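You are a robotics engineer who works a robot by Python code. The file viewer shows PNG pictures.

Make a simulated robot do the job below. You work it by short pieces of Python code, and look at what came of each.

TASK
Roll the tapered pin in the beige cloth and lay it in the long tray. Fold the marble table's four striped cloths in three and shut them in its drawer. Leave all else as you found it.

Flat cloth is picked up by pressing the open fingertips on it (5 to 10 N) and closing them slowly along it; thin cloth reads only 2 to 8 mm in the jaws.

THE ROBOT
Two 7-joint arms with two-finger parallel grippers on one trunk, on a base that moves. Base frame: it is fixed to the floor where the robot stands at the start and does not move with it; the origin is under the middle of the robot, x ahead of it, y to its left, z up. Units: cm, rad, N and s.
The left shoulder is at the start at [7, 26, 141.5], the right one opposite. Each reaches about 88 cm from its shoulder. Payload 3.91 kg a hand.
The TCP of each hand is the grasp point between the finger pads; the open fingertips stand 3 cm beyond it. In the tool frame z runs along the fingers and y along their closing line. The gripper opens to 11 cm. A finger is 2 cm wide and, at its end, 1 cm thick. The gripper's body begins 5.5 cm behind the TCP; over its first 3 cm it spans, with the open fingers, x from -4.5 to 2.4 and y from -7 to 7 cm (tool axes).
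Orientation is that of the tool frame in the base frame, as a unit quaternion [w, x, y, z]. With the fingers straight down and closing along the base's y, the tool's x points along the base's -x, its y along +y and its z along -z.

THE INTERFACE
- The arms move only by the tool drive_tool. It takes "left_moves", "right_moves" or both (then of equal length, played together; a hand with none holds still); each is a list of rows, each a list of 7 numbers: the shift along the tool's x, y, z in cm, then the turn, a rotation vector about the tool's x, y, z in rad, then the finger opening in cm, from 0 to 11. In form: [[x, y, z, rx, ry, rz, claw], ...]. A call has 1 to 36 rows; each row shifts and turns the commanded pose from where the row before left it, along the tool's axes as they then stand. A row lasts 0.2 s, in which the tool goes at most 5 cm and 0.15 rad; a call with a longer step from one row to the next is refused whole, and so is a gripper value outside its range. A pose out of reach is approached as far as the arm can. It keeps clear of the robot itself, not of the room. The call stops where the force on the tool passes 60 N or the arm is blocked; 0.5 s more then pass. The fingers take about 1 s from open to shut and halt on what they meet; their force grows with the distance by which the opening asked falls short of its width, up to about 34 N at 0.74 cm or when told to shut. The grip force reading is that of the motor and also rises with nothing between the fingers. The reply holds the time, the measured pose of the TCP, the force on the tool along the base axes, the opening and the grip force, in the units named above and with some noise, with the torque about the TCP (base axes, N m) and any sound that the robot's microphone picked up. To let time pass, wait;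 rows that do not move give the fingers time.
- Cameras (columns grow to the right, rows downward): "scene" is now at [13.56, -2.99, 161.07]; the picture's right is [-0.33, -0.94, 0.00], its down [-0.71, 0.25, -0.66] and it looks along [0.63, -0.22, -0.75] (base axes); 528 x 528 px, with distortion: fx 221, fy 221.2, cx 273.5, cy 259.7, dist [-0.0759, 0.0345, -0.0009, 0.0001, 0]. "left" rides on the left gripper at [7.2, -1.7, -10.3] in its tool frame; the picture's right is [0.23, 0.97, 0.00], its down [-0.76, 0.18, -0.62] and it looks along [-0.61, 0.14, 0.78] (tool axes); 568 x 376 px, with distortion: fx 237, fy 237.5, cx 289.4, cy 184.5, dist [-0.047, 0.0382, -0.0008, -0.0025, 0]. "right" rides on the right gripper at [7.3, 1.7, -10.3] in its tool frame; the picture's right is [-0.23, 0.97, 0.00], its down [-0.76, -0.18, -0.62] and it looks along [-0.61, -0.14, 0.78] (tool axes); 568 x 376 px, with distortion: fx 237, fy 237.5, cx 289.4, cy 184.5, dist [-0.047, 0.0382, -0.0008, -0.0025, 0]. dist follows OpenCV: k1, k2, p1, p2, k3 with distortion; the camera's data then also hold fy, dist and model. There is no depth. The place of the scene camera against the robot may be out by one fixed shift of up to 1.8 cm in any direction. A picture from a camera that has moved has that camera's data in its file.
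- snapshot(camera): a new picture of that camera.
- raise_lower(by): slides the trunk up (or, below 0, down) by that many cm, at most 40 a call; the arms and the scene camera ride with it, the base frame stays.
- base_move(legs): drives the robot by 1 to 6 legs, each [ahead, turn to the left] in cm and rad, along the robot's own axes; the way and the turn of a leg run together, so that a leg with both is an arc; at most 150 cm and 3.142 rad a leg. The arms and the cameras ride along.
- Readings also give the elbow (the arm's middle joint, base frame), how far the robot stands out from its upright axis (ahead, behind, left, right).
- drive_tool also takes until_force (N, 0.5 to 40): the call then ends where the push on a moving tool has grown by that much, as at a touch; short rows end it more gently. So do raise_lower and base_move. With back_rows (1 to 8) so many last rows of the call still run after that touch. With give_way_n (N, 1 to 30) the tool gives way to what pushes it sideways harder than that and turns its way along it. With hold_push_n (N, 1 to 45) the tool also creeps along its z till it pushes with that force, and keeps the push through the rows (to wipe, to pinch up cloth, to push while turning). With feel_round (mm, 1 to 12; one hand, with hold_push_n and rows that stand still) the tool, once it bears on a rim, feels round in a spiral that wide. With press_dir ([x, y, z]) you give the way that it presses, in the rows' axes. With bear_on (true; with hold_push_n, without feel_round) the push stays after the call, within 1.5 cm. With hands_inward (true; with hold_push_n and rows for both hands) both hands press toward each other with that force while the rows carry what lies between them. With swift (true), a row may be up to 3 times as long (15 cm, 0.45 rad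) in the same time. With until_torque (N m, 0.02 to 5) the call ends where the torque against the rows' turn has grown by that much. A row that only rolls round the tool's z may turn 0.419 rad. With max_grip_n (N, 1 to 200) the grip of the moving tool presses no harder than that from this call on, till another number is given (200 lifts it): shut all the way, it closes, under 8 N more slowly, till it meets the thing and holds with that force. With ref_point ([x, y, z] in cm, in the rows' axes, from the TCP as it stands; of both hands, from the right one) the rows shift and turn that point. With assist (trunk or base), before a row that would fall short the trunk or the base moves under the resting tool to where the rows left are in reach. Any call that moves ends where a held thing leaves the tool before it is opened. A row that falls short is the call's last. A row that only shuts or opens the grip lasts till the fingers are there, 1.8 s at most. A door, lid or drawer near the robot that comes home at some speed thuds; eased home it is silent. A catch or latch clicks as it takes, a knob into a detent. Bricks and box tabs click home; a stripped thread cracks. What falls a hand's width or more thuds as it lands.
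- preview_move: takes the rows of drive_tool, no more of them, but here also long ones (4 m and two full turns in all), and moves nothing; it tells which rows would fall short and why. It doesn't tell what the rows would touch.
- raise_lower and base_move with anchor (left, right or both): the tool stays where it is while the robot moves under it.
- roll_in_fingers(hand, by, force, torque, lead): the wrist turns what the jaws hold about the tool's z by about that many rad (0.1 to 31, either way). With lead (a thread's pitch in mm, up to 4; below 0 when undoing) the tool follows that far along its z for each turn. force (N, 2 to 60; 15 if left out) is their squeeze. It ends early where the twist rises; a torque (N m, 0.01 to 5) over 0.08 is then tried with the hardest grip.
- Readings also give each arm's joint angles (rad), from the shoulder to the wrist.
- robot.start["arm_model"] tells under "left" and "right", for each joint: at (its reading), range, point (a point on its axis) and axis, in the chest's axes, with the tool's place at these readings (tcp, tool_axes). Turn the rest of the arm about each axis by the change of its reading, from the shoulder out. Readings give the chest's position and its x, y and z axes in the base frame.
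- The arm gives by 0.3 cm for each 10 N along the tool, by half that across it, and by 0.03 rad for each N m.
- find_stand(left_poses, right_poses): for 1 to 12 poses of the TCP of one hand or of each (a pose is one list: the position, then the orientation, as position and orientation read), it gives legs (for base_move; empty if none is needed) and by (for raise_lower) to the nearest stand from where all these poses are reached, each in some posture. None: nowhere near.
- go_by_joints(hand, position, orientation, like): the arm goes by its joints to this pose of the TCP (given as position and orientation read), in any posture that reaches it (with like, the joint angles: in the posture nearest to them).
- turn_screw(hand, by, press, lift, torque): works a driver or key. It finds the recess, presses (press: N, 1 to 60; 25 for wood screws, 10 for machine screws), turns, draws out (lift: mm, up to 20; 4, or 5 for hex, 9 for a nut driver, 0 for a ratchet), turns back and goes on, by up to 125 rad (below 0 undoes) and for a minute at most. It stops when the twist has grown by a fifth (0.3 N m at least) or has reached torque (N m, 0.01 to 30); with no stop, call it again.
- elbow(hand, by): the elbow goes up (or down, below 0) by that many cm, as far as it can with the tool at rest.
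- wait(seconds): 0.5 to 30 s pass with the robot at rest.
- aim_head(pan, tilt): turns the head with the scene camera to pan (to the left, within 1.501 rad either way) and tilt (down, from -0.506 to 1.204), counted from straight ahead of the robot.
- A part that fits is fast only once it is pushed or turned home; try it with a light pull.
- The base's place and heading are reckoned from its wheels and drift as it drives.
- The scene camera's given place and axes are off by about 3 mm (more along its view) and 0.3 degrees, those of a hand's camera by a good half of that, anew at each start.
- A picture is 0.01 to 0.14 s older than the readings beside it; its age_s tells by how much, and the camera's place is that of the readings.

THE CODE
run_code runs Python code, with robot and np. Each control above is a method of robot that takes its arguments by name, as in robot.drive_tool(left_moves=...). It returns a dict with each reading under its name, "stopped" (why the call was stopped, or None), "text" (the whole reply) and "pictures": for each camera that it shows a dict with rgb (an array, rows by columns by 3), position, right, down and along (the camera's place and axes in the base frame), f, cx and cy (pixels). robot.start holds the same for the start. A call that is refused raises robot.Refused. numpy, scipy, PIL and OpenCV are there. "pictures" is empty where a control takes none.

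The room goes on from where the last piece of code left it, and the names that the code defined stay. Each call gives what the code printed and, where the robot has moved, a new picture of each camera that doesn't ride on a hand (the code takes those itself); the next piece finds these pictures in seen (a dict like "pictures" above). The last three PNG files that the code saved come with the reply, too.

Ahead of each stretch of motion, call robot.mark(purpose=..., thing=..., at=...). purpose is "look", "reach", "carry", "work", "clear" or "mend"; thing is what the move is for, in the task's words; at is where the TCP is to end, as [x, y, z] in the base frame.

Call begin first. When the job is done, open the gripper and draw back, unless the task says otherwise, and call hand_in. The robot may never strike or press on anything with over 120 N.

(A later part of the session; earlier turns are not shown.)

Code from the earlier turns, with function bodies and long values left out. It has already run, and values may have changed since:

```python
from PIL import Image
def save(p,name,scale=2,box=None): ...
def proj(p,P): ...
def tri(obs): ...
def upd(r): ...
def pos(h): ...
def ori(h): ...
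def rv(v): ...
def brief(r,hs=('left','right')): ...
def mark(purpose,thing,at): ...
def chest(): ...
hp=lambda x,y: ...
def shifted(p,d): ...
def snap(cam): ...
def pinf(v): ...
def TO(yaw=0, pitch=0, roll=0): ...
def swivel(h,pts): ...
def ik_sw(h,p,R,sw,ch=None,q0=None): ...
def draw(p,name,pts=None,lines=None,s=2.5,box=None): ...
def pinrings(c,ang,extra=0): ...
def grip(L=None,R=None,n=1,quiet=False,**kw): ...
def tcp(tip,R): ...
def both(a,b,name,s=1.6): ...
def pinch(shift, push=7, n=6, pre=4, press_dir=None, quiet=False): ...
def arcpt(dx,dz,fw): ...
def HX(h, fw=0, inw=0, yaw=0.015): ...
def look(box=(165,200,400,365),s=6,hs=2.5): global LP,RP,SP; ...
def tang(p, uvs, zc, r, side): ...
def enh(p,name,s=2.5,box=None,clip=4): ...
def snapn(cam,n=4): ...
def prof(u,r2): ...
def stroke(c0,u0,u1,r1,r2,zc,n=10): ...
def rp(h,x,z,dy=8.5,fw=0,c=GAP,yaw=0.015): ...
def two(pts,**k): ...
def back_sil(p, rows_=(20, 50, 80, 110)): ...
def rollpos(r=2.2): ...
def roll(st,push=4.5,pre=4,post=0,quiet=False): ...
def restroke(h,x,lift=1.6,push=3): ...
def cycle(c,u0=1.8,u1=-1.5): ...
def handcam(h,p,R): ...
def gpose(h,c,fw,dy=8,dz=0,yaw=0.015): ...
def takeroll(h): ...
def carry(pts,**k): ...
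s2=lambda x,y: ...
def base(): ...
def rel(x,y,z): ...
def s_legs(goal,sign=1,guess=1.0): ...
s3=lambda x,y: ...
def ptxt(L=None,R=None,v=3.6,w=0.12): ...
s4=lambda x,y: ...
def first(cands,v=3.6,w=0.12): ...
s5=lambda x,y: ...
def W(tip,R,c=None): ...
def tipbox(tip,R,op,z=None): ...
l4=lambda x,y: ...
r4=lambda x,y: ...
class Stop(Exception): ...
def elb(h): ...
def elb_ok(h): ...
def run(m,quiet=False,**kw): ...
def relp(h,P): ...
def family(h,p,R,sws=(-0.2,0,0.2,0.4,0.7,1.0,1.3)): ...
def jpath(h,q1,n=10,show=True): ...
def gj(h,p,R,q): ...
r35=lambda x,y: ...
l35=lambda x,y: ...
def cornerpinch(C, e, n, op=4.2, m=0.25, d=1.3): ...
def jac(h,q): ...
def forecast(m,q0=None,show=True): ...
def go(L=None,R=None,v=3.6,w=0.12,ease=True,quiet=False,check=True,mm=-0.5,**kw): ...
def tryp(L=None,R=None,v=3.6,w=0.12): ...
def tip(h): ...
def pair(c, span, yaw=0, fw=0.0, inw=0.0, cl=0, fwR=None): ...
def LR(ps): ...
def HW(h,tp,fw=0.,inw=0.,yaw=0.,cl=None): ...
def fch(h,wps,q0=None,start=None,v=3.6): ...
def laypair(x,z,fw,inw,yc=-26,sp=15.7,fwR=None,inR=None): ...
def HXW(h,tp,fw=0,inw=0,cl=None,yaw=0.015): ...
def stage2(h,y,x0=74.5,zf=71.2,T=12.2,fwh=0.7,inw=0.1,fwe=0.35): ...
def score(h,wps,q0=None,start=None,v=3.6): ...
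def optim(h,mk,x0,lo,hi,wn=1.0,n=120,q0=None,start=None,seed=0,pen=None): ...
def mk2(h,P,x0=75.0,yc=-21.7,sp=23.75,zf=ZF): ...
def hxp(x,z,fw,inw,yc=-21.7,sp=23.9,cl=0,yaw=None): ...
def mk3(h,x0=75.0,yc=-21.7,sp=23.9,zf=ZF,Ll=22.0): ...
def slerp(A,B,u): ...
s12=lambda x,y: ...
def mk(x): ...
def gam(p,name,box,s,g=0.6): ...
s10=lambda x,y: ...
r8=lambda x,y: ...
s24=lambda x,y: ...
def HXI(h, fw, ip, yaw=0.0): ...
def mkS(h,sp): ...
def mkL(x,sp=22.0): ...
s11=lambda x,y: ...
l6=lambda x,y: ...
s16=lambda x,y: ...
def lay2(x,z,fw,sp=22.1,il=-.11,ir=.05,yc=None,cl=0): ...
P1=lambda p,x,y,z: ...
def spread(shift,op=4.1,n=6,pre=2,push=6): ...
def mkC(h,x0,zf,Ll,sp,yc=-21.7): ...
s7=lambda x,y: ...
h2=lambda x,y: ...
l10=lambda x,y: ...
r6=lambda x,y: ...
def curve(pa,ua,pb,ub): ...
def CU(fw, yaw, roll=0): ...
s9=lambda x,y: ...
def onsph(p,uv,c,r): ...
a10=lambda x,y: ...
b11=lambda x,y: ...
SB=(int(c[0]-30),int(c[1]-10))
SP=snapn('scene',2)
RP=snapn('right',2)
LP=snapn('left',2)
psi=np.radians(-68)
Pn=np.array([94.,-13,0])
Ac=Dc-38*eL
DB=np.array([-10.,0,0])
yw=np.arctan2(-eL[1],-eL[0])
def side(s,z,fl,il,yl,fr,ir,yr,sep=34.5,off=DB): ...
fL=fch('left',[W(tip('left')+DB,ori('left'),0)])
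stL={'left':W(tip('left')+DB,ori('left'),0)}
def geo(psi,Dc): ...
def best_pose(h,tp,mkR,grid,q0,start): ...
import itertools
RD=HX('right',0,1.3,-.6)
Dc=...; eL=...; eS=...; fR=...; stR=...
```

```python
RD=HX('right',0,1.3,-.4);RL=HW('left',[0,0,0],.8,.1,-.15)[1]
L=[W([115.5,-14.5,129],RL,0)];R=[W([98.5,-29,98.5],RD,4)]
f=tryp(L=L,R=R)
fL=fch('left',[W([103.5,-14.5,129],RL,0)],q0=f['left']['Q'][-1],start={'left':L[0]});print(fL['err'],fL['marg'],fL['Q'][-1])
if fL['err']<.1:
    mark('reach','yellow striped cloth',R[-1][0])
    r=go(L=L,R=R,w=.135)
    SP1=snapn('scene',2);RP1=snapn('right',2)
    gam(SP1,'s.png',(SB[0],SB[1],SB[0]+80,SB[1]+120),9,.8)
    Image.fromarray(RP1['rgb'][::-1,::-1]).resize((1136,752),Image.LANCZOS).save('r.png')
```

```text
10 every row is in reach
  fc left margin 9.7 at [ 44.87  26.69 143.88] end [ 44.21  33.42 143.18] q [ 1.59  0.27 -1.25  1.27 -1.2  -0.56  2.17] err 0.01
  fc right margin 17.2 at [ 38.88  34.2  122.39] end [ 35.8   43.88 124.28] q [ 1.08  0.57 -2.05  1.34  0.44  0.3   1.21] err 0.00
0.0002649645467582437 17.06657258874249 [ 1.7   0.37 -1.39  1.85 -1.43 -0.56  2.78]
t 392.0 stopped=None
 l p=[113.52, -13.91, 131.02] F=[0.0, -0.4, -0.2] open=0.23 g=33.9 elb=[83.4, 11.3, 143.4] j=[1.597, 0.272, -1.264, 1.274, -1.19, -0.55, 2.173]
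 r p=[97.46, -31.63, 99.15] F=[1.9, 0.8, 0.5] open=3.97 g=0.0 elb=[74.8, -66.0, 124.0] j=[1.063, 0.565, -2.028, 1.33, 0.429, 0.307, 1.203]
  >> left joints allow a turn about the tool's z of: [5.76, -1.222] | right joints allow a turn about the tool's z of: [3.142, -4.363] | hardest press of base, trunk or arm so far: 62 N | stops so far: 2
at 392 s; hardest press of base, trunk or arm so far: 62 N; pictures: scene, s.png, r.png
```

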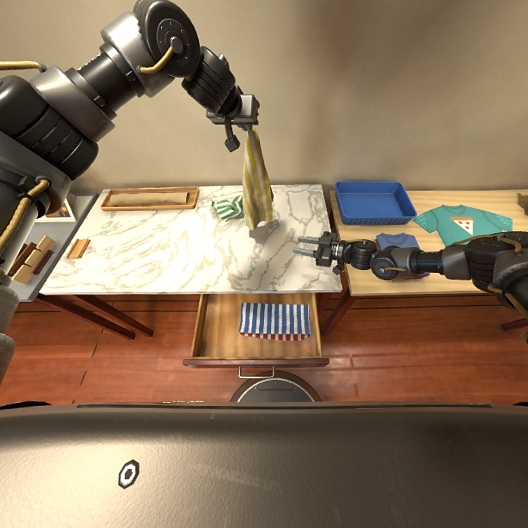

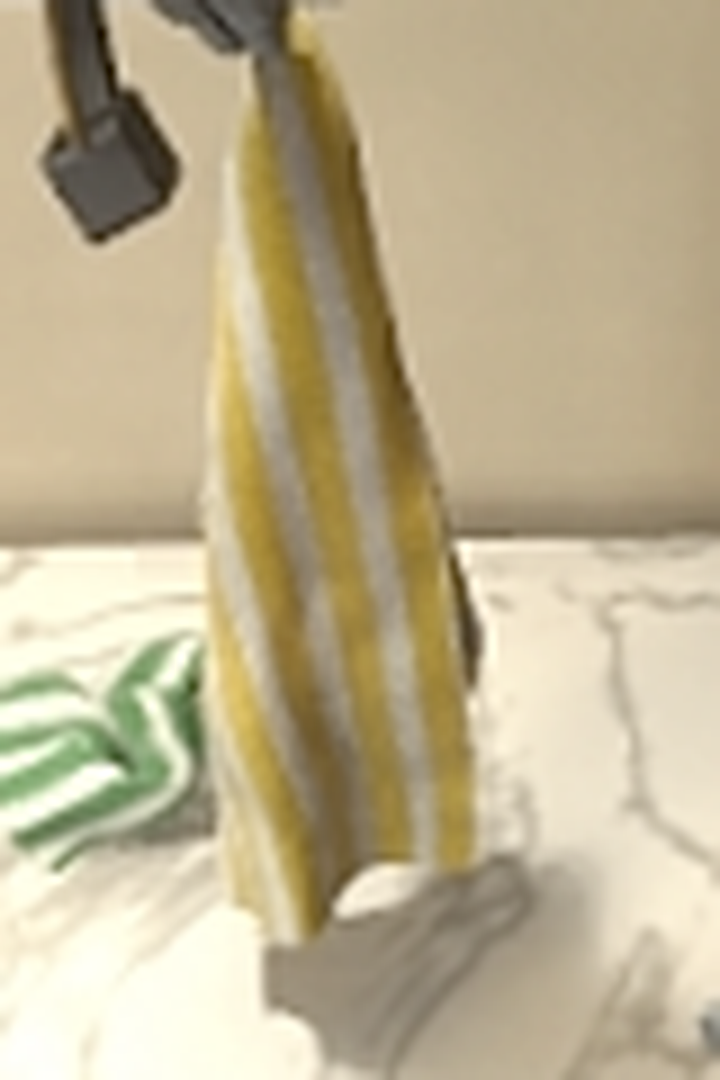

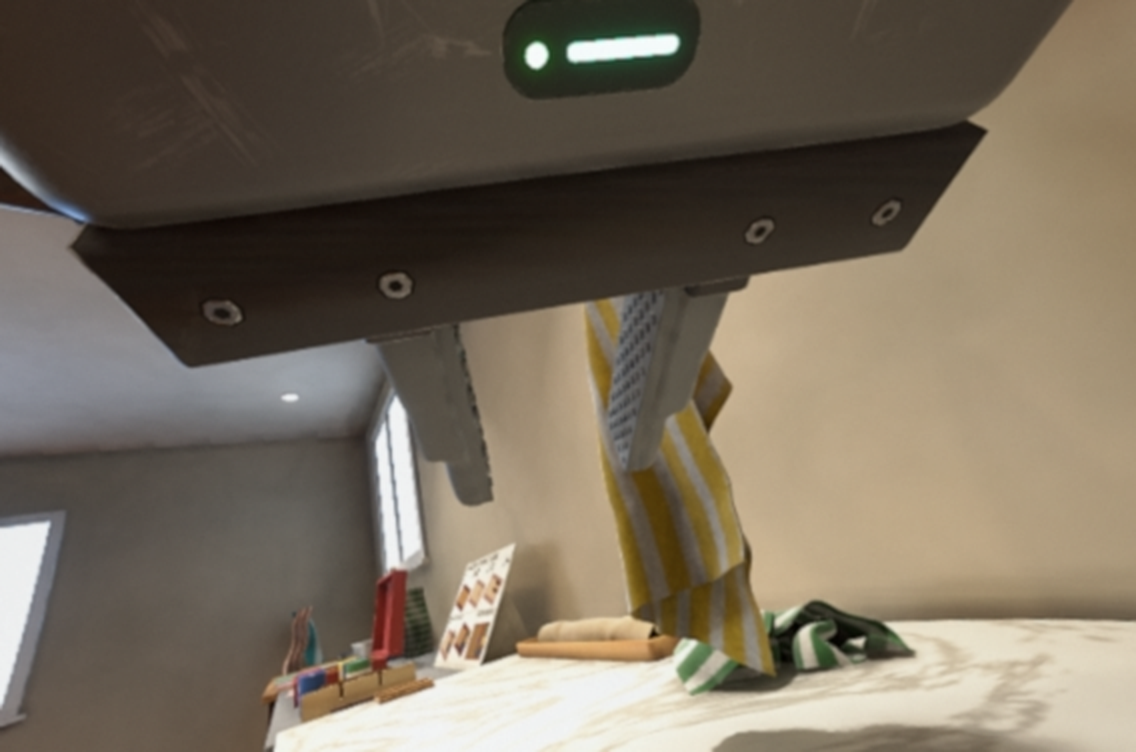

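```python
mark('reach','yellow striped cloth',pos('right')+[12,0,0])
r=upd(robot.base_move(legs=[[12,0]],anchor='left'));brief(r);print(base(),chest()[0])
SP=snapn('scene',3);RP=snapn('right',3)
c=proj(SP,tip('left')[None])[0];SB=(int(c[0]-25),int(c[1]-5));print(SB)
gam(SP,'s.png',(SB[0],SB[1],SB[0]+80,SB[1]+120),9,.8)
Image.fromarray(RP['rgb'][::-1,::-1]).resize((568*2,376*2),Image.LANCZOS).save('r.png')
```

```text
t 395.4 stopped=None
 l p=[113.21, -13.88, 131.05] F=[-0.2, -0.5, -0.3] open=0.23 g=34.4 elb=[94.1, 14.7, 145.7] j=[1.67, 0.367, -1.344, 1.843, -1.463, -0.581, 2.775]
 r p=[109.21, -31.57, 99.22] F=[2.0, 0.8, 0.5] open=3.97 g=0.1 elb=[86.7, -66.0, 124.0] j=[1.065, 0.565, -2.028, 1.335, 0.429, 0.302, 1.201]
  >> hardest press of base, trunk or arm so far: 62 N | stops so far: 2
[ 51.02 -22.58   0.  ] [ 50.98 -22.11 141.42]
(220, 148)
at 396 s; hardest press of base, trunk or arm so far: 62 N; pictures: scene, s.png, r.png
```

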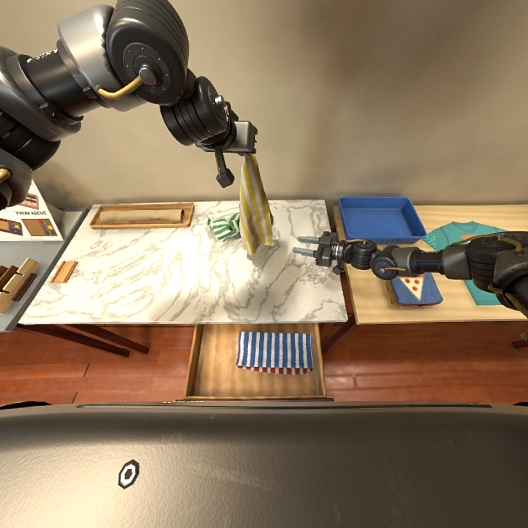

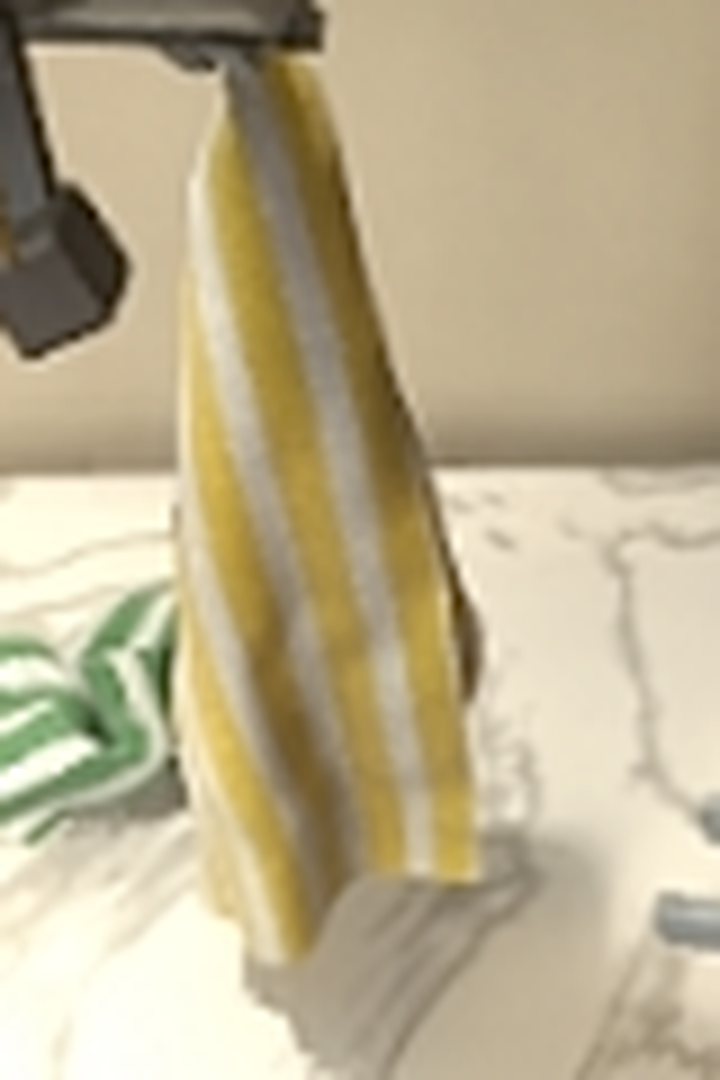

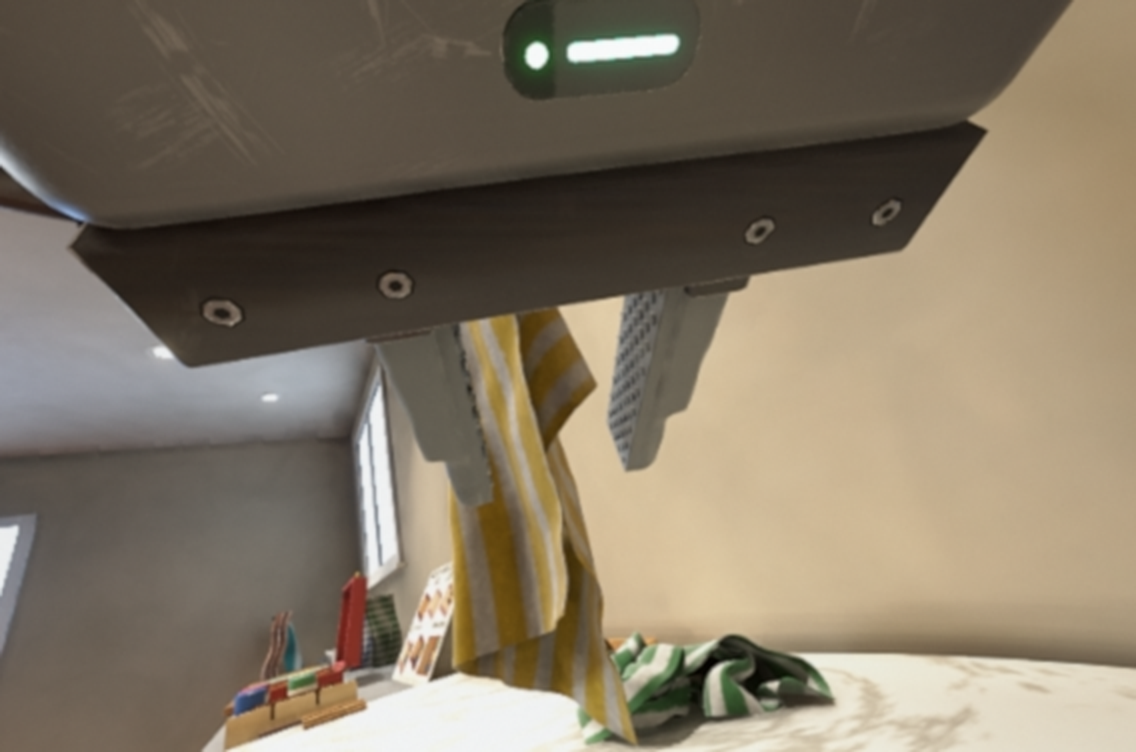

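```python
RP=snapn('right',6);SP=snapn('scene',6)
fl=RP['rgb'][::-1,::-1]
im=Image.fromarray(fl).crop((215,140,335,376)).resize((600,1180),Image.LANCZOS);Image.fromarray(((np.array(im)/255.)**.65*255).astype('u1')).save('r.png')
rf=lambda x,y:(567-(x/2-.5),375-(y/2-.5))
s9=lambda x,y:(SB[0]+x/9-.5,SB[1]+y/9-.5)
print('D',tri([(RP,rf(556,630)),(SP,s9(476,882))]),tri([(RP,rf(556,630)),(RP1,rf(742,562))]))
print('point',tri([(RP,rf(596,385)),(RP1,rf(732,387))]),(proj(SP,tri([(RP,rf(596,385)),(RP1,rf(732,387))])[0][None])[0]-SB+.5)*9)
print('C',tri([(RP,rf(636,743)),(RP1,rf(775,674))]));print(tip('left'))
```

```text
D (array([113.3 , -20.88,  93.27]), [array([-2.9,  3.5]), array([-0.3,  1. ])]) (array([112.48, -21.84,  93.4 ]), [array([0.9, 3.2]), array([-1.1, -2.3])])
point (array([118.78, -20.55, 104.85]), [array([ 0. , -1.3]), array([-0.,  1.])]) [463.55 593.55]
C (array([119.07, -15.05,  86.13]), [array([0.1, 0.2]), array([-0.1, -0.1])])
[115.29 -14.5  128.98]
at 396 s; hardest press of base, trunk or arm so far: 62 N; pictures: r.png
```

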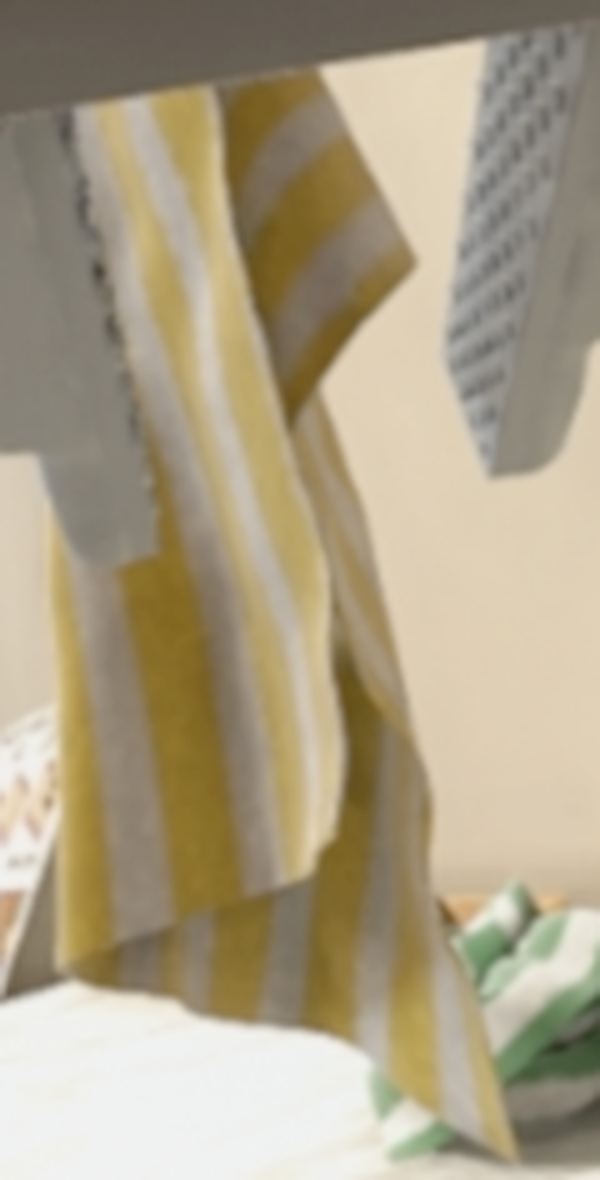

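```python
r5=lambda x,y:(567-(215+x/5-.5),375-(140+y/5-.5))
Pt=tri([(RP,r5(417,262)),(RP1,rf(732,387))])[0];print(Pt)
e=curve(RP,[r5(*a) for a in ((417,262),(380,300),(340,352),(300,415))],SP,[s9(*b) for b in ((452,560),(470,600),(484,640),(480,675),(468,702))]);print(e.round(2))
print(curve(RP1,[rf(*a) for a in ((722,405),(712,425))],RP,[r5(*a) for a in ((417,262),(380,300),(340,352),(300,415),(290,430))]).round(2))
fl=RP1['rgb'][::-1,::-1]
im=Image.fromarray(fl).crop((300,140,400,350)).resize((500,1050),Image.LANCZOS);Image.fromarray(((np.array(im)/255.)**.65*255).astype('u1')).save('r.png')
gam(SP,'s.png',(SB[0]+35,SB[1]+45,SB[0]+65,SB[1]+105),18,.6)
```

```text
[118.92 -20.45 104.9 ]
[[118.86 -20.6  105.01   0.  ]
 [117.08 -21.3  103.76   0.  ]
 [115.96 -20.97 102.71   0.  ]
 [115.39 -20.46 101.89   4.68]]
[[116.49 -20.98 103.18   0.  ]
 [115.28 -20.63 101.94   0.  ]]
at 396 s; hardest press of base, trunk or arm so far: 62 N; pictures: r.png, s.png
```

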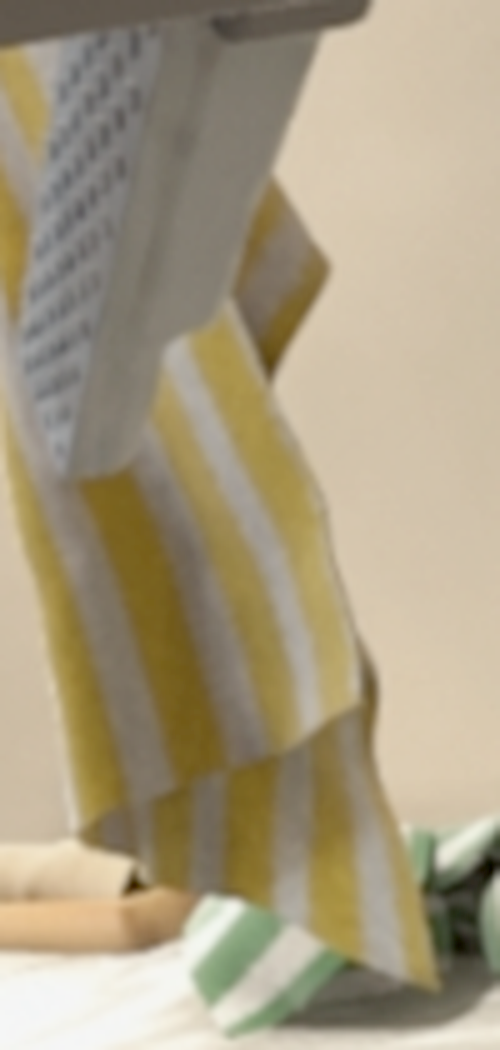

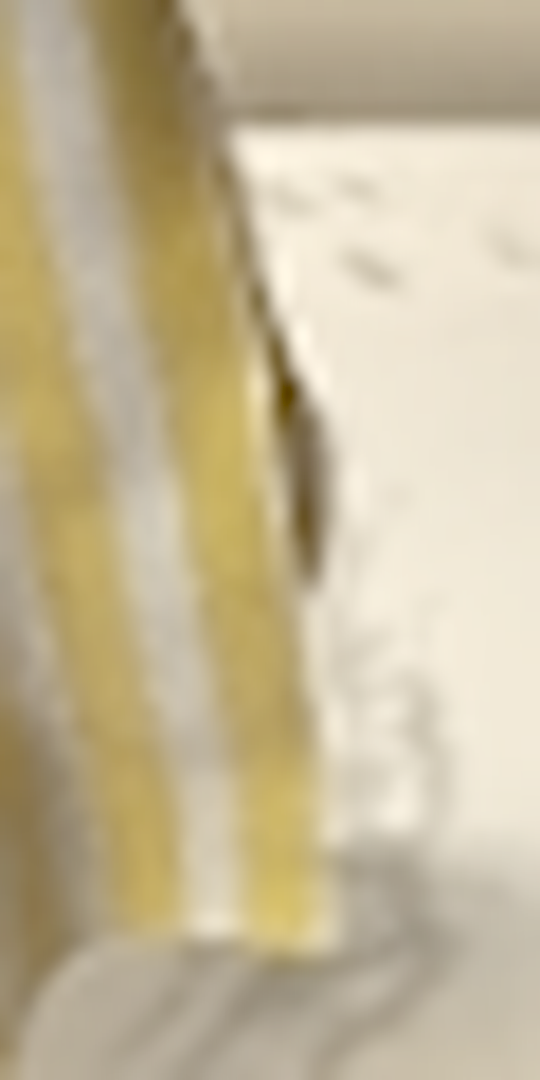

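```python
RP=snapn('right',4);SP=snapn('scene',4)
fl=RP['rgb'][::-1,::-1]
im=Image.fromarray(fl).crop((220,250,310,345)).resize((900,950),Image.LANCZOS);Image.fromarray(((np.array(im)/255.)**.8*255).astype('u1')).save('r.png')
gam(SP,'s.png',(SB[0]+25,SB[1]+75,SB[0]+65,SB[1]+112),20,.9)
```

```text
at 396 s; hardest press of base, trunk or arm so far: 62 N; pictures: r.png, s.png
```

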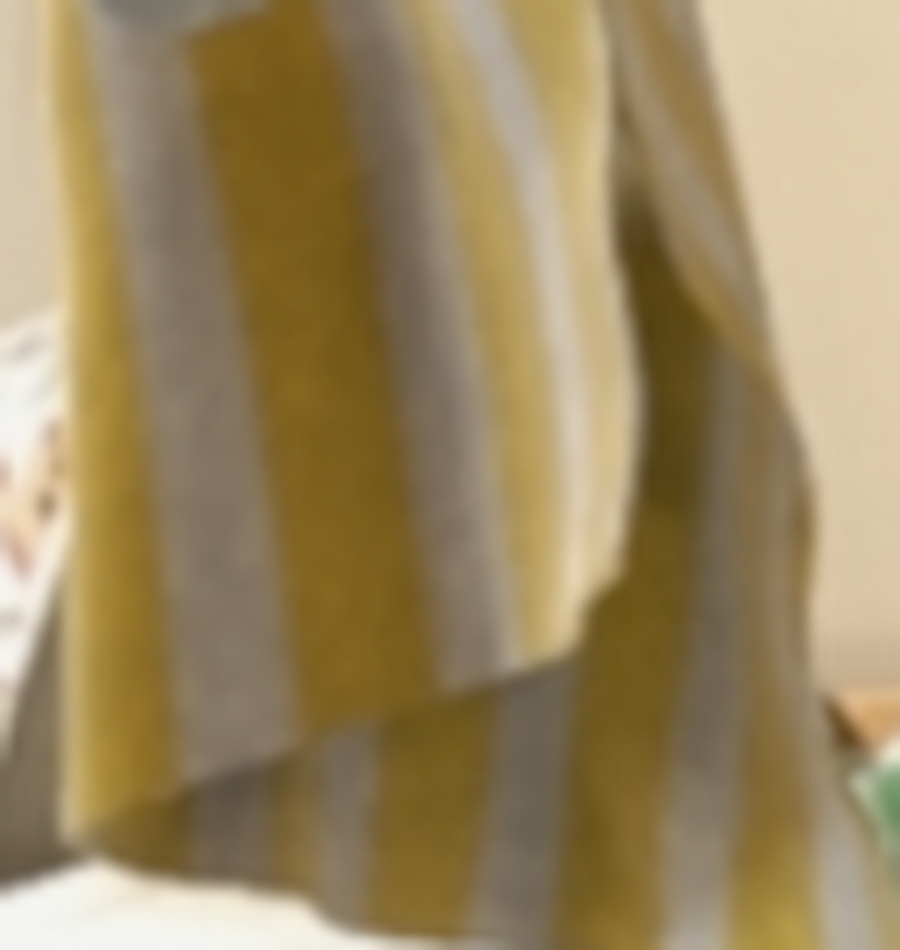

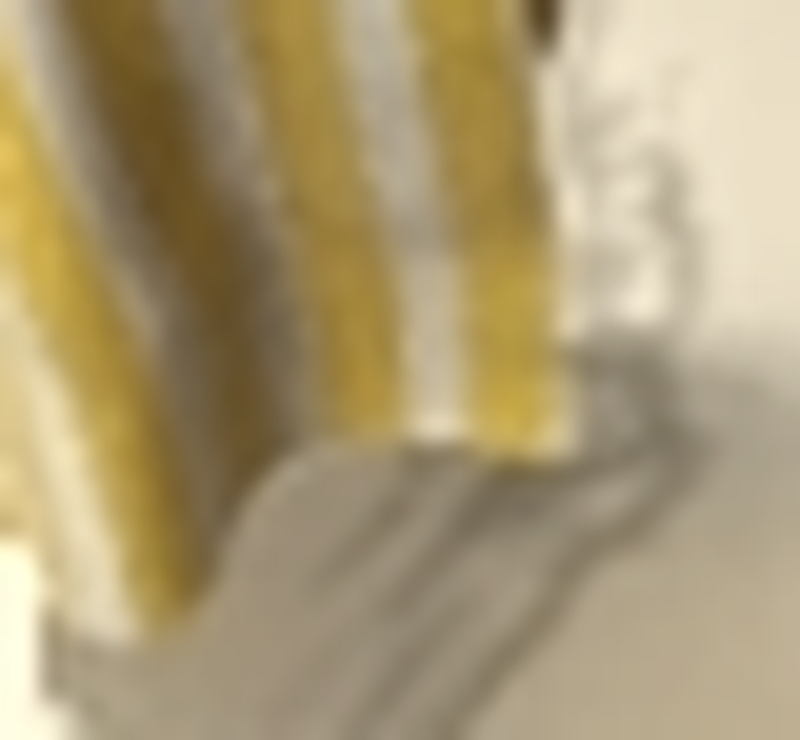

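```python
ra=lambda x,y:(567-(220+x/10-.5),375-(250+y/10-.5))
sa=lambda x,y:(SB[0]+25+x/20-.5,SB[1]+75+y/20-.5)
for nm,a,b in (('D',(622,578),(575,462)),('y0/w',(585,625),(472,450)),('w/y1',(572,652),(405,445)),('y1/w',(520,672),(330,445)),('w/y2',(440,692),(270,470)),('y2/w',(300,742),(225,545))):
    print(nm,tri([(RP,ra(*a)),(SP,sa(*b))]))
print(curve(RP,[ra(*a) for a in ((630,500),(640,380),(622,280),(610,180))],SP,[sa(*b) for b in ((575,462),(572,350),(560,250),(540,120),(515,0))]).round(2))
```

```text
D (array([113.37, -21.29,  93.6 ]), [array([-0.6,  0.7]), array([-0.1,  0.2])])
y0/w (array([113.89, -19.36,  93.19]), [array([-0.9,  1.1]), array([-0.1,  0.3])])
w/y1 (array([114.28, -18.1 ,  92.87]), [array([-0.7,  0.8]), array([-0.1,  0.2])])
y1/w (array([114.35, -16.67,  92.71]), [array([-0.9,  1. ]), array([-0.1,  0.3])])
w/y2 (array([113.86, -15.57,  92.63]), [array([-0.7,  0.8]), array([-0.1,  0.3])])
y2/w (array([112.42, -14.8 ,  92.42]), [array([ 0.1, -0. ]), array([-0., -0.])])
[[113.52 -21.31  94.15   0.  ]
 [113.89 -21.29  95.1    0.  ]
 [113.94 -21.27  95.97   0.  ]
 [114.06 -21.22  96.87   0.1 ]]
at 396 s; hardest press of base, trunk or arm so far: 62 N; pictures: none, as the robot has not moved
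```

```python
RD=HX('right',0,1.33,-.3);g=np.array([114.25,-19.0,94.4])
R=[W(g-5*RD[:,2],RD,3.4),W(g,RD,3.4)]
mark('reach','yellow striped cloth',R[-1][0])
r=go(R=R,v=[2.5,1.6])
RP=snapn('right',2);SP=snapn('scene',2)
Image.fromarray(RP['rgb'][::-1,::-1]).crop((150,100,420,376)).resize((945,966),Image.LANCZOS).save('r.png')
gam(SP,'s.png',(SB[0]+15,SB[1]+60,SB[0]+85,SB[1]+120),13,.9)
```

```text
t 398.4 stopped=None
 r p=[113.39, -21.73, 95.11] F=[2.0, 0.8, 0.7] open=3.57 g=0.0 elb=[88.0, -53.1, 118.6] j=[0.944, 0.209, -1.902, 0.778, 0.367, 0.579, 1.243]
  >> right joints allow a turn about the tool's z of: [3.142, -5.061] | hardest press of base, trunk or arm so far: 62 N | stops so far: 2
at 398 s; hardest press of base, trunk or arm so far: 62 N; pictures: scene, r.png, s.png
```

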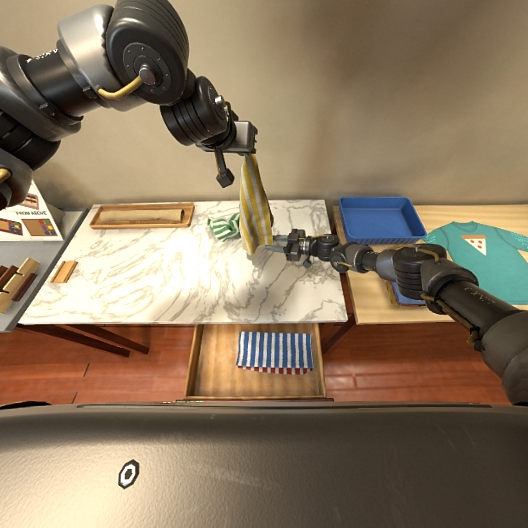

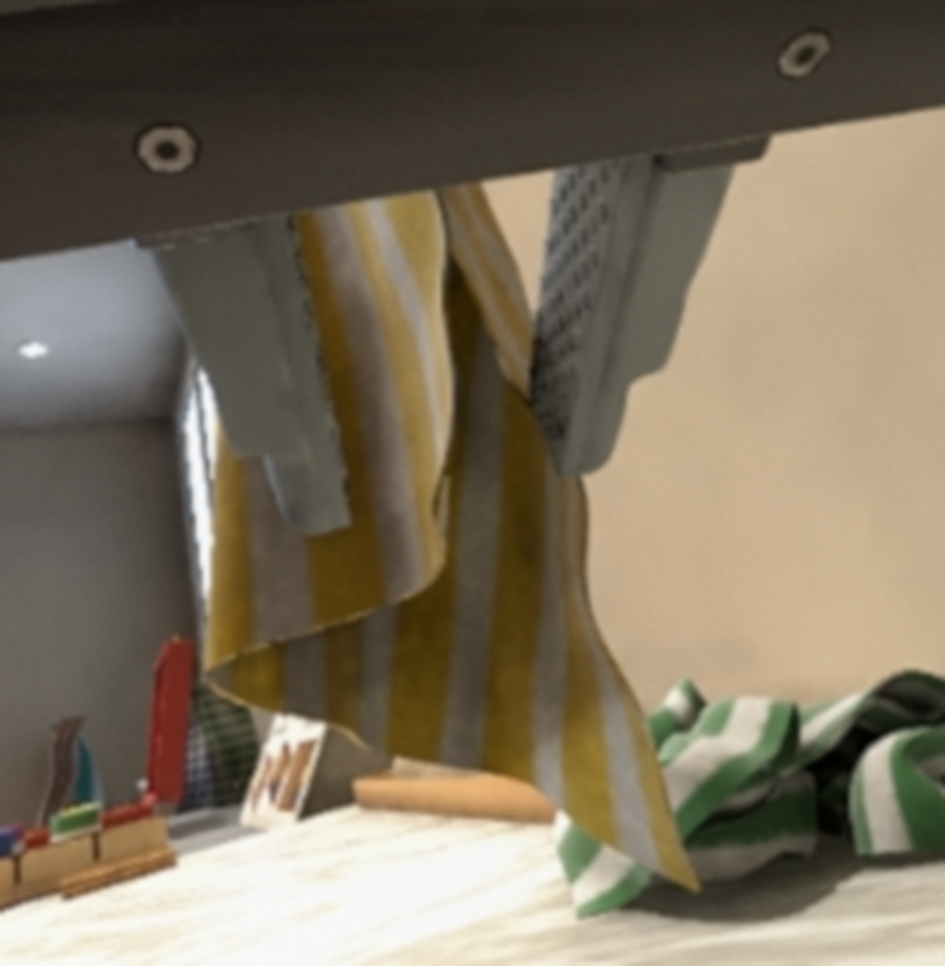

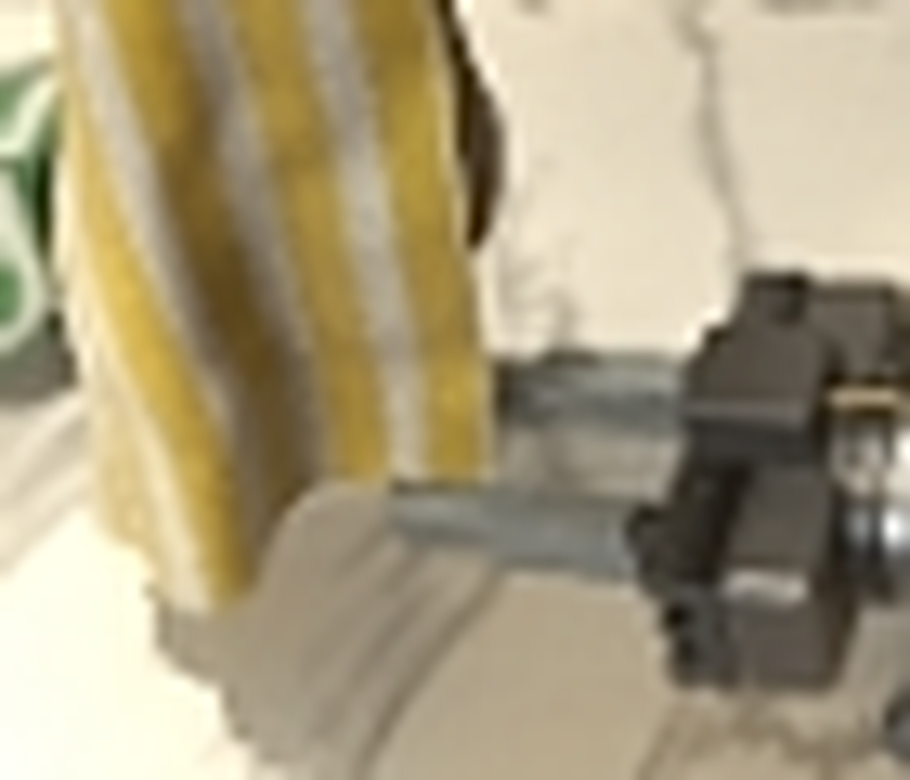

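```python
r=grip(R=0)
print(np.linalg.norm(tip('left')-tip('right')))
eL,eS,Dc=geo(-75,(84,-17))
def side(s,z,RL,RR,sep=34.5,dz=-2.0,ds=0,cl=0):
    d=Dc-1.25*eL+s*eS+[0,0,z]
    h=np.sqrt(sep**2-dz**2-ds**2)
    return (W(d-h*eL+ds*eS+[0,0,dz],RL,cl),W(d,RR,cl))
def swing(p1,n=4):
    a0,b0=tip('left'),tip('right');a1=p1[0][0]+3*p1[0][1][:,2];b1=p1[1][0]+3*p1[1][1][:,2]
    m0,m1=(a0+b0)/2,(a1+b1)/2;d0,d1=a0-b0,a1-b1;l0,l1=np.linalg.norm(d0),np.linalg.norm(d1)
    ax=np.cross(d0,d1);ang=np.arctan2(np.linalg.norm(ax),d0@d1);ax/=np.linalg.norm(ax);out=[]
    for i in range(1,n+1):
        u=i/n;d=rv(ax*ang*u)@d0/l0*(l0+(l1-l0)*min(1,2*u));m=m0+(m1-m0)*u
        out.append((W(m+d/2,slerp(ori('left'),p1[0][1],u),0),W(m-d/2,slerp(ori('right'),p1[1][1],u),0)))
    return out
HL_=lambda fw,inw,yaw:HW('left',[0,0,0],fw,inw,yaw)[1]
for RL,RR in ((HL_(.85,.2,-.15),HX('right',0,.55,-.5)),(HL_(.8,.3,0),HX('right',0,.45,-.6)),(HL_(.75,.3,-.1),HX('right',.15,.5,-.6))):
    p1=side(27,111,RL,RR);ps=swing(p1)
    ps2=[side(27,107,RL,RR),side(21,101.3,RL,RR),side(11,91.5,RL,RR,dz=-1.6,ds=.5),side(4,85,RL,RR,dz=-.3,ds=1.7)]
    tryp(**LR(ps));tryp(**LR(ps+ps2))
```

```text
t 399.2 stopped=None
 r p=[113.42, -21.83, 95.09] F=[2.0, 0.7, 0.8] open=0.20 g=33.8 elb=[87.9, -53.1, 118.5] j=[0.944, 0.211, -1.902, 0.777, 0.367, 0.581, 1.243]
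  >> right joints allow a turn about the tool's z of: [3.142, -5.061] | hardest press of base, trunk or arm so far: 62 N | stops so far: 2
34.8678159420791
13 every row is in reach
  fc left margin 2.4 at [ 43.21  19.36 132.47] end [ 43.21  19.36 132.47] q [ 1.33 -0.11 -1.62  0.94 -0.57 -0.59  2.03] err 0.01
  fc right margin 15.9 at [ 37.11  32.93 119.51] end [ 30.61  54.77 146.79] q [ 1.88  0.94 -2.29  2.41 -0.56 -0.33  1.7 ] err 0.00
23 every row is in reach
  fc left margin 1.5 at [ 42.45  18.48 130.43] end [ 37.66  32.64 119.87] q [ 0.99  0.24 -1.97  0.96  0.06 -0.39  1.83] err 0.01
  fc right margin 15.0 at [ 38.63  31.95 121.43] end [ 38.63  31.95 121.43] q [ 1.06  0.24 -2.23  1.82 -0.18 -0.79  1.54] err 0.01
13 every row is in reach
  fc left margin 1.8 at [ 43.11  18.84 132.5 ] end [ 43.11  18.84 132.5 ] q [ 1.33 -0.12 -1.58  0.91 -0.61 -0.58  2.12] err 0.01
  fc right margin 16.0 at [ 37.14  33.   119.58] end [ 33.44  51.72 148.93] q [ 1.92  0.82 -2.29  2.43 -0.67 -0.37  1.96] err 0.00
23 every row is in reach
  fc left margin 1.0 at [ 42.35  17.97 130.47] end [ 37.68  32.64 119.9 ] q [ 0.99  0.24 -1.93  0.96  0.01 -0.4   1.92] err 0.01
  fc right margin 10.6 at [ 40.43  27.62 123.54] end [ 40.43  27.62 123.54] q [ 1.13  0.12 -2.25  1.81 -0.42 -0.82  1.92] err 0.01
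13 every row is in reach
  fc left margin 2.3 at [ 43.28  19.27 132.82] end [ 43.28  19.27 132.82] q [ 1.34 -0.11 -1.54  0.86 -0.65 -0.46  2.03] err 0.01
  fc right margin 16.0 at [ 37.12  33.02 119.56] end [ 35.41  48.34 152.11] q [ 2.02  0.69 -2.56  2.49 -0.42 -0.62  1.89] err 0.61
23 every row is in reach
  fc left margin 1.4 at [ 42.54  18.37 130.78] end [ 37.42  33.3  119.73] q [ 0.97  0.26 -1.81  0.93 -0.09 -0.26  1.79] err 0.01
  fc right margin 5.6 at [ 41.04  22.62 124.85] end [ 41.04  22.62 124.85] q [ 1.18 -0.02 -2.42  1.83 -0.39 -1.01  2.05] err 0.54
at 399 s; hardest press of base, trunk or arm so far: 62 N; pictures: scene
```

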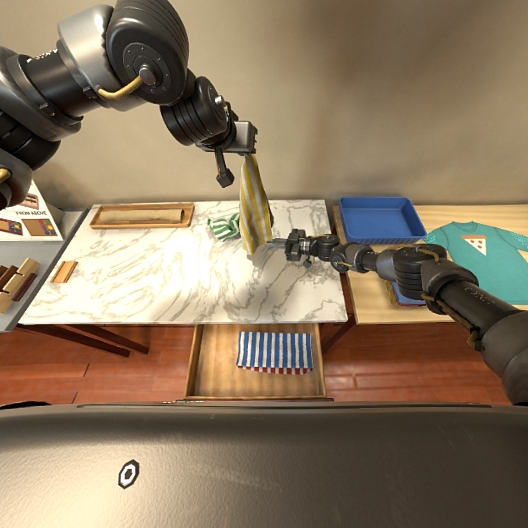

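```python
RL,RR=HL_(.85,.2,-.12),HX('right',0,.55,-.52)
p1=side(27,110.5,RL,RR);ps=swing(p1)
for i,dz in enumerate((3.5,4.5,3,0)):
    ps[i]=tuple((w[0]+[0,0,dz],w[1],w[2]) for w in ps[i])
tryp(**LR(ps))
mark('work','yellow striped cloth',ps[-1][1][0])
r=go(**LR(ps),v=2.6,w=.1)
print(np.linalg.norm(tip('left')-tip('right')))
SP=snapn('scene',2);RP=snap('right');LP=snap('left')
gam(SP,'s.png',(230,150,400,320),6,.9);save(LP,'l.png',2);save(RP,'r.png',2)
```

```text
14 every row is in reach
  fc left margin 1.7 at [ 43.08  18.75 132.47] end [ 43.08  18.75 132.47] q [ 1.33 -0.12 -1.64  0.92 -0.57 -0.6   2.07] err 0.00
  fc right margin 16.2 at [ 37.3   33.17 119.87] end [ 30.77  54.71 146.36] q [ 1.86  0.94 -2.29  2.41 -0.55 -0.36  1.71] err 0.01
t 403.6 stopped=None
 l p=[123.09, -33.11, 110.47] F=[-6.0, -1.5, 1.1] open=0.23 g=34.6 elb=[94.2, -4.1, 133.6] j=[1.374, -0.134, -1.721, 0.929, -0.583, -0.555, 2.161]
 r p=[91.62, -44.13, 113.1] F=[7.5, 1.6, -1.0] open=0.20 g=34.1 elb=[81.4, -77.8, 144.8] j=[1.792, 0.97, -2.173, 2.405, -0.632, -0.346, 1.717]
  >> left joints allow a turn about the tool's z of: [5.934, -2.443] | right joints allow a turn about the tool's z of: [1.222, -4.712] | hardest press of base, trunk or arm so far: 62 N | stops so far: 2
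34.00941169770002
at 406 s; hardest press of base, trunk or arm so far: 62 N; pictures: scene, s.png, l.png, r.png
```

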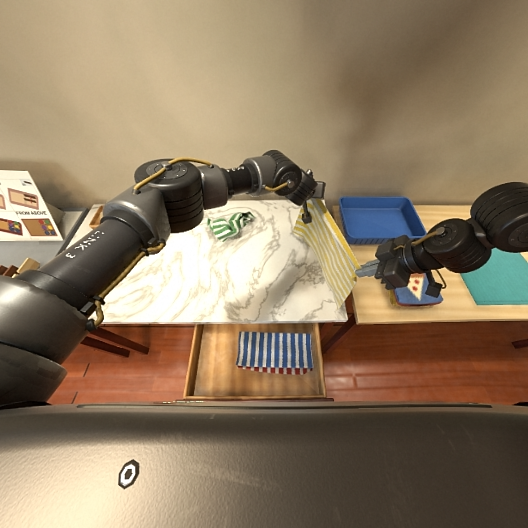

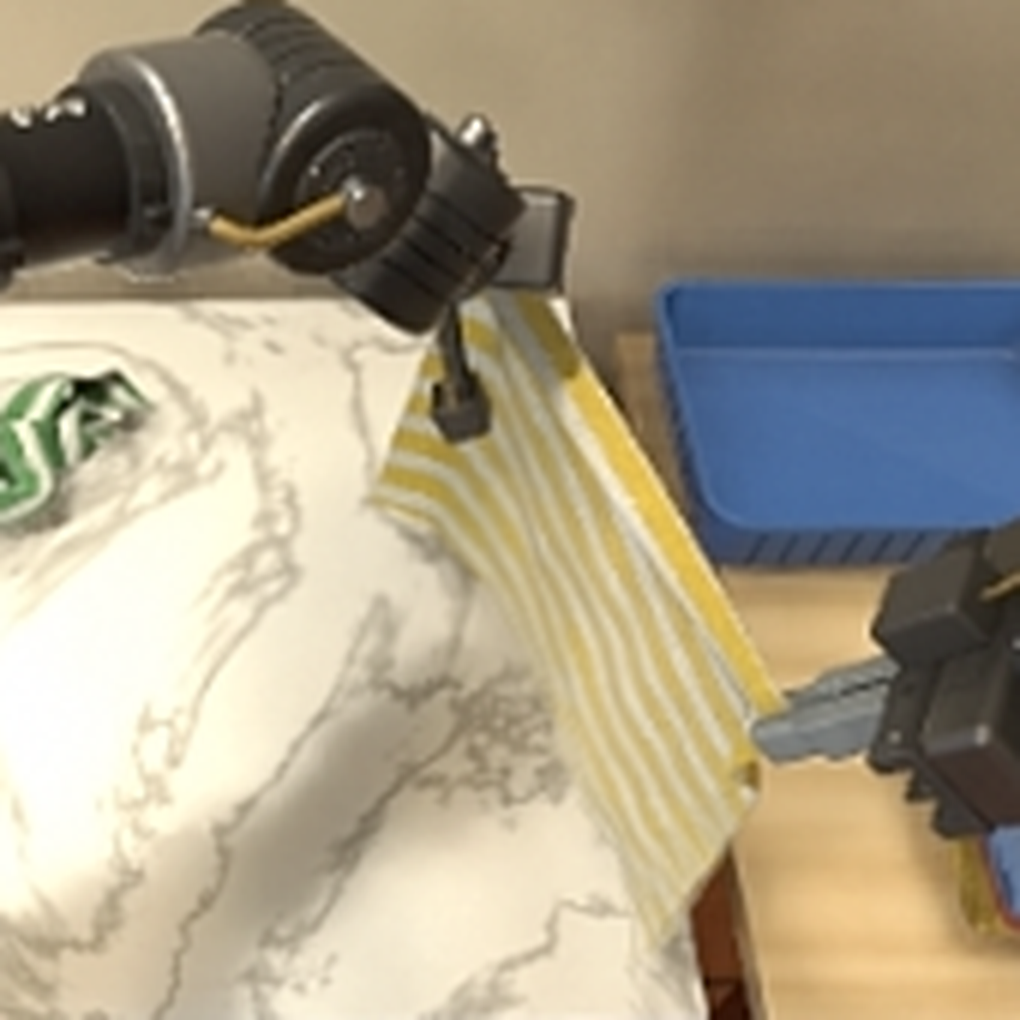

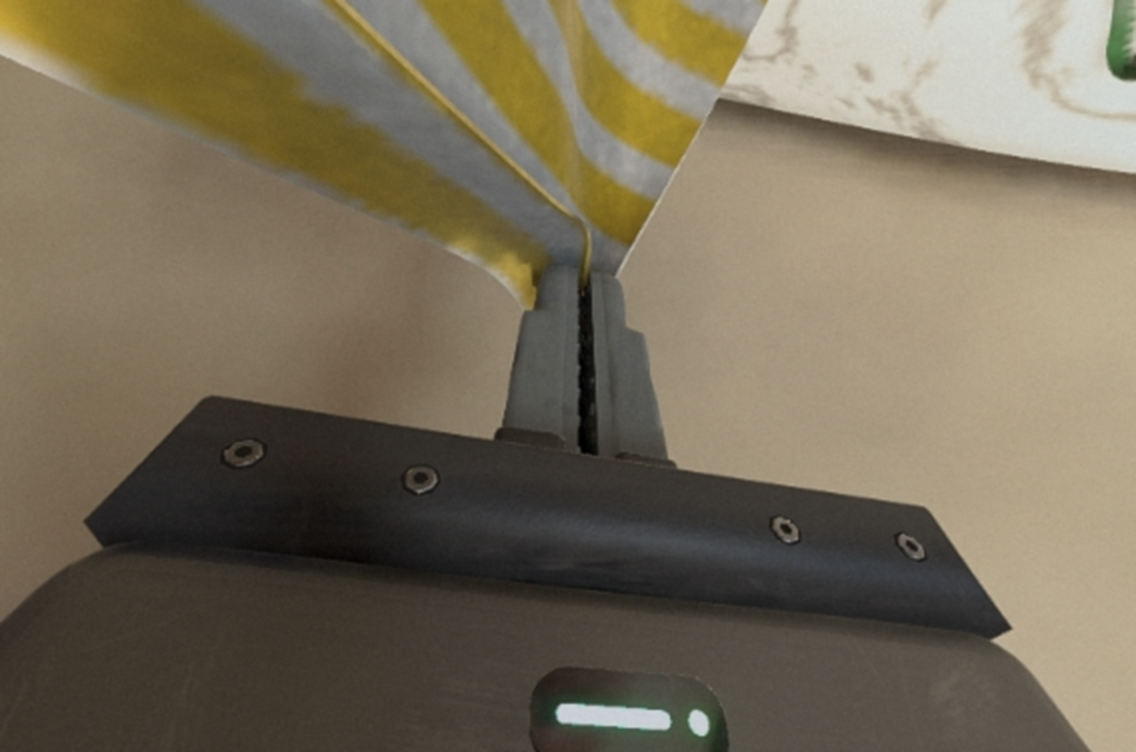

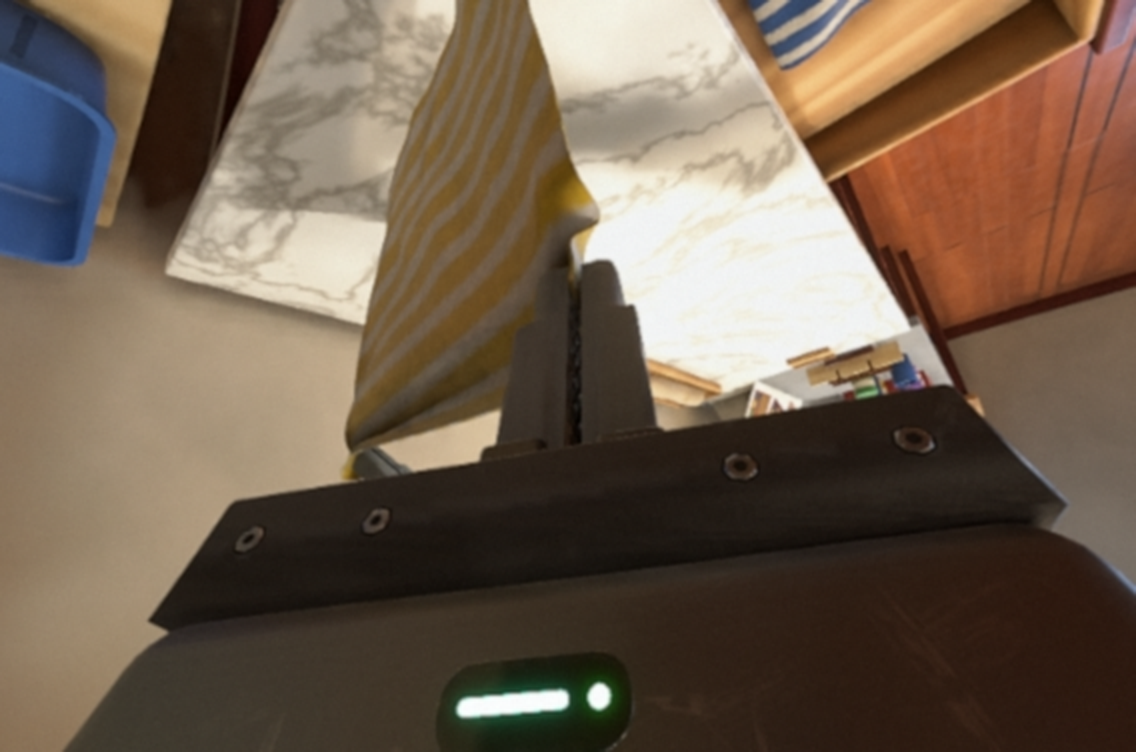

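```python
s6=lambda x,y:(230+x/6-.5,150+y/6-.5)
print(tip('left'),tip('right'))
for r_ in (22,23,24): print('B',r_,onsph(SP,s6(365,497),tip('left'),r_))
for r_ in (23.5,24.5): print('C',r_,onsph(SP,s6(655,948),tip('right'),r_))
SP=snapn('scene',4);gam(SP,'s.png',(275,190,375,320),9,1.3)
```

```text
[125.2  -33.97 108.51] [ 92.41 -42.77 110.54]
B 22 (array([104.8, -26.2, 111.5]), array([125.1, -28.5,  87.2]))
B 23 (array([104. , -26.1, 112.6]), array([126. , -28.6,  86.2]))
B 24 (array([103.1, -26. , 113.6]), array([126.8, -28.7,  85.2]))
C 23.5 (array([ 77.6, -32.1, 125.4]), array([ 91.8, -44. ,  87.1]))
C 24.5 (array([ 77.2, -31.8, 126.3]), array([ 92.2, -44.3,  86.1]))
at 406 s; hardest press of base, trunk or arm so far: 62 N; pictures: s.png
```

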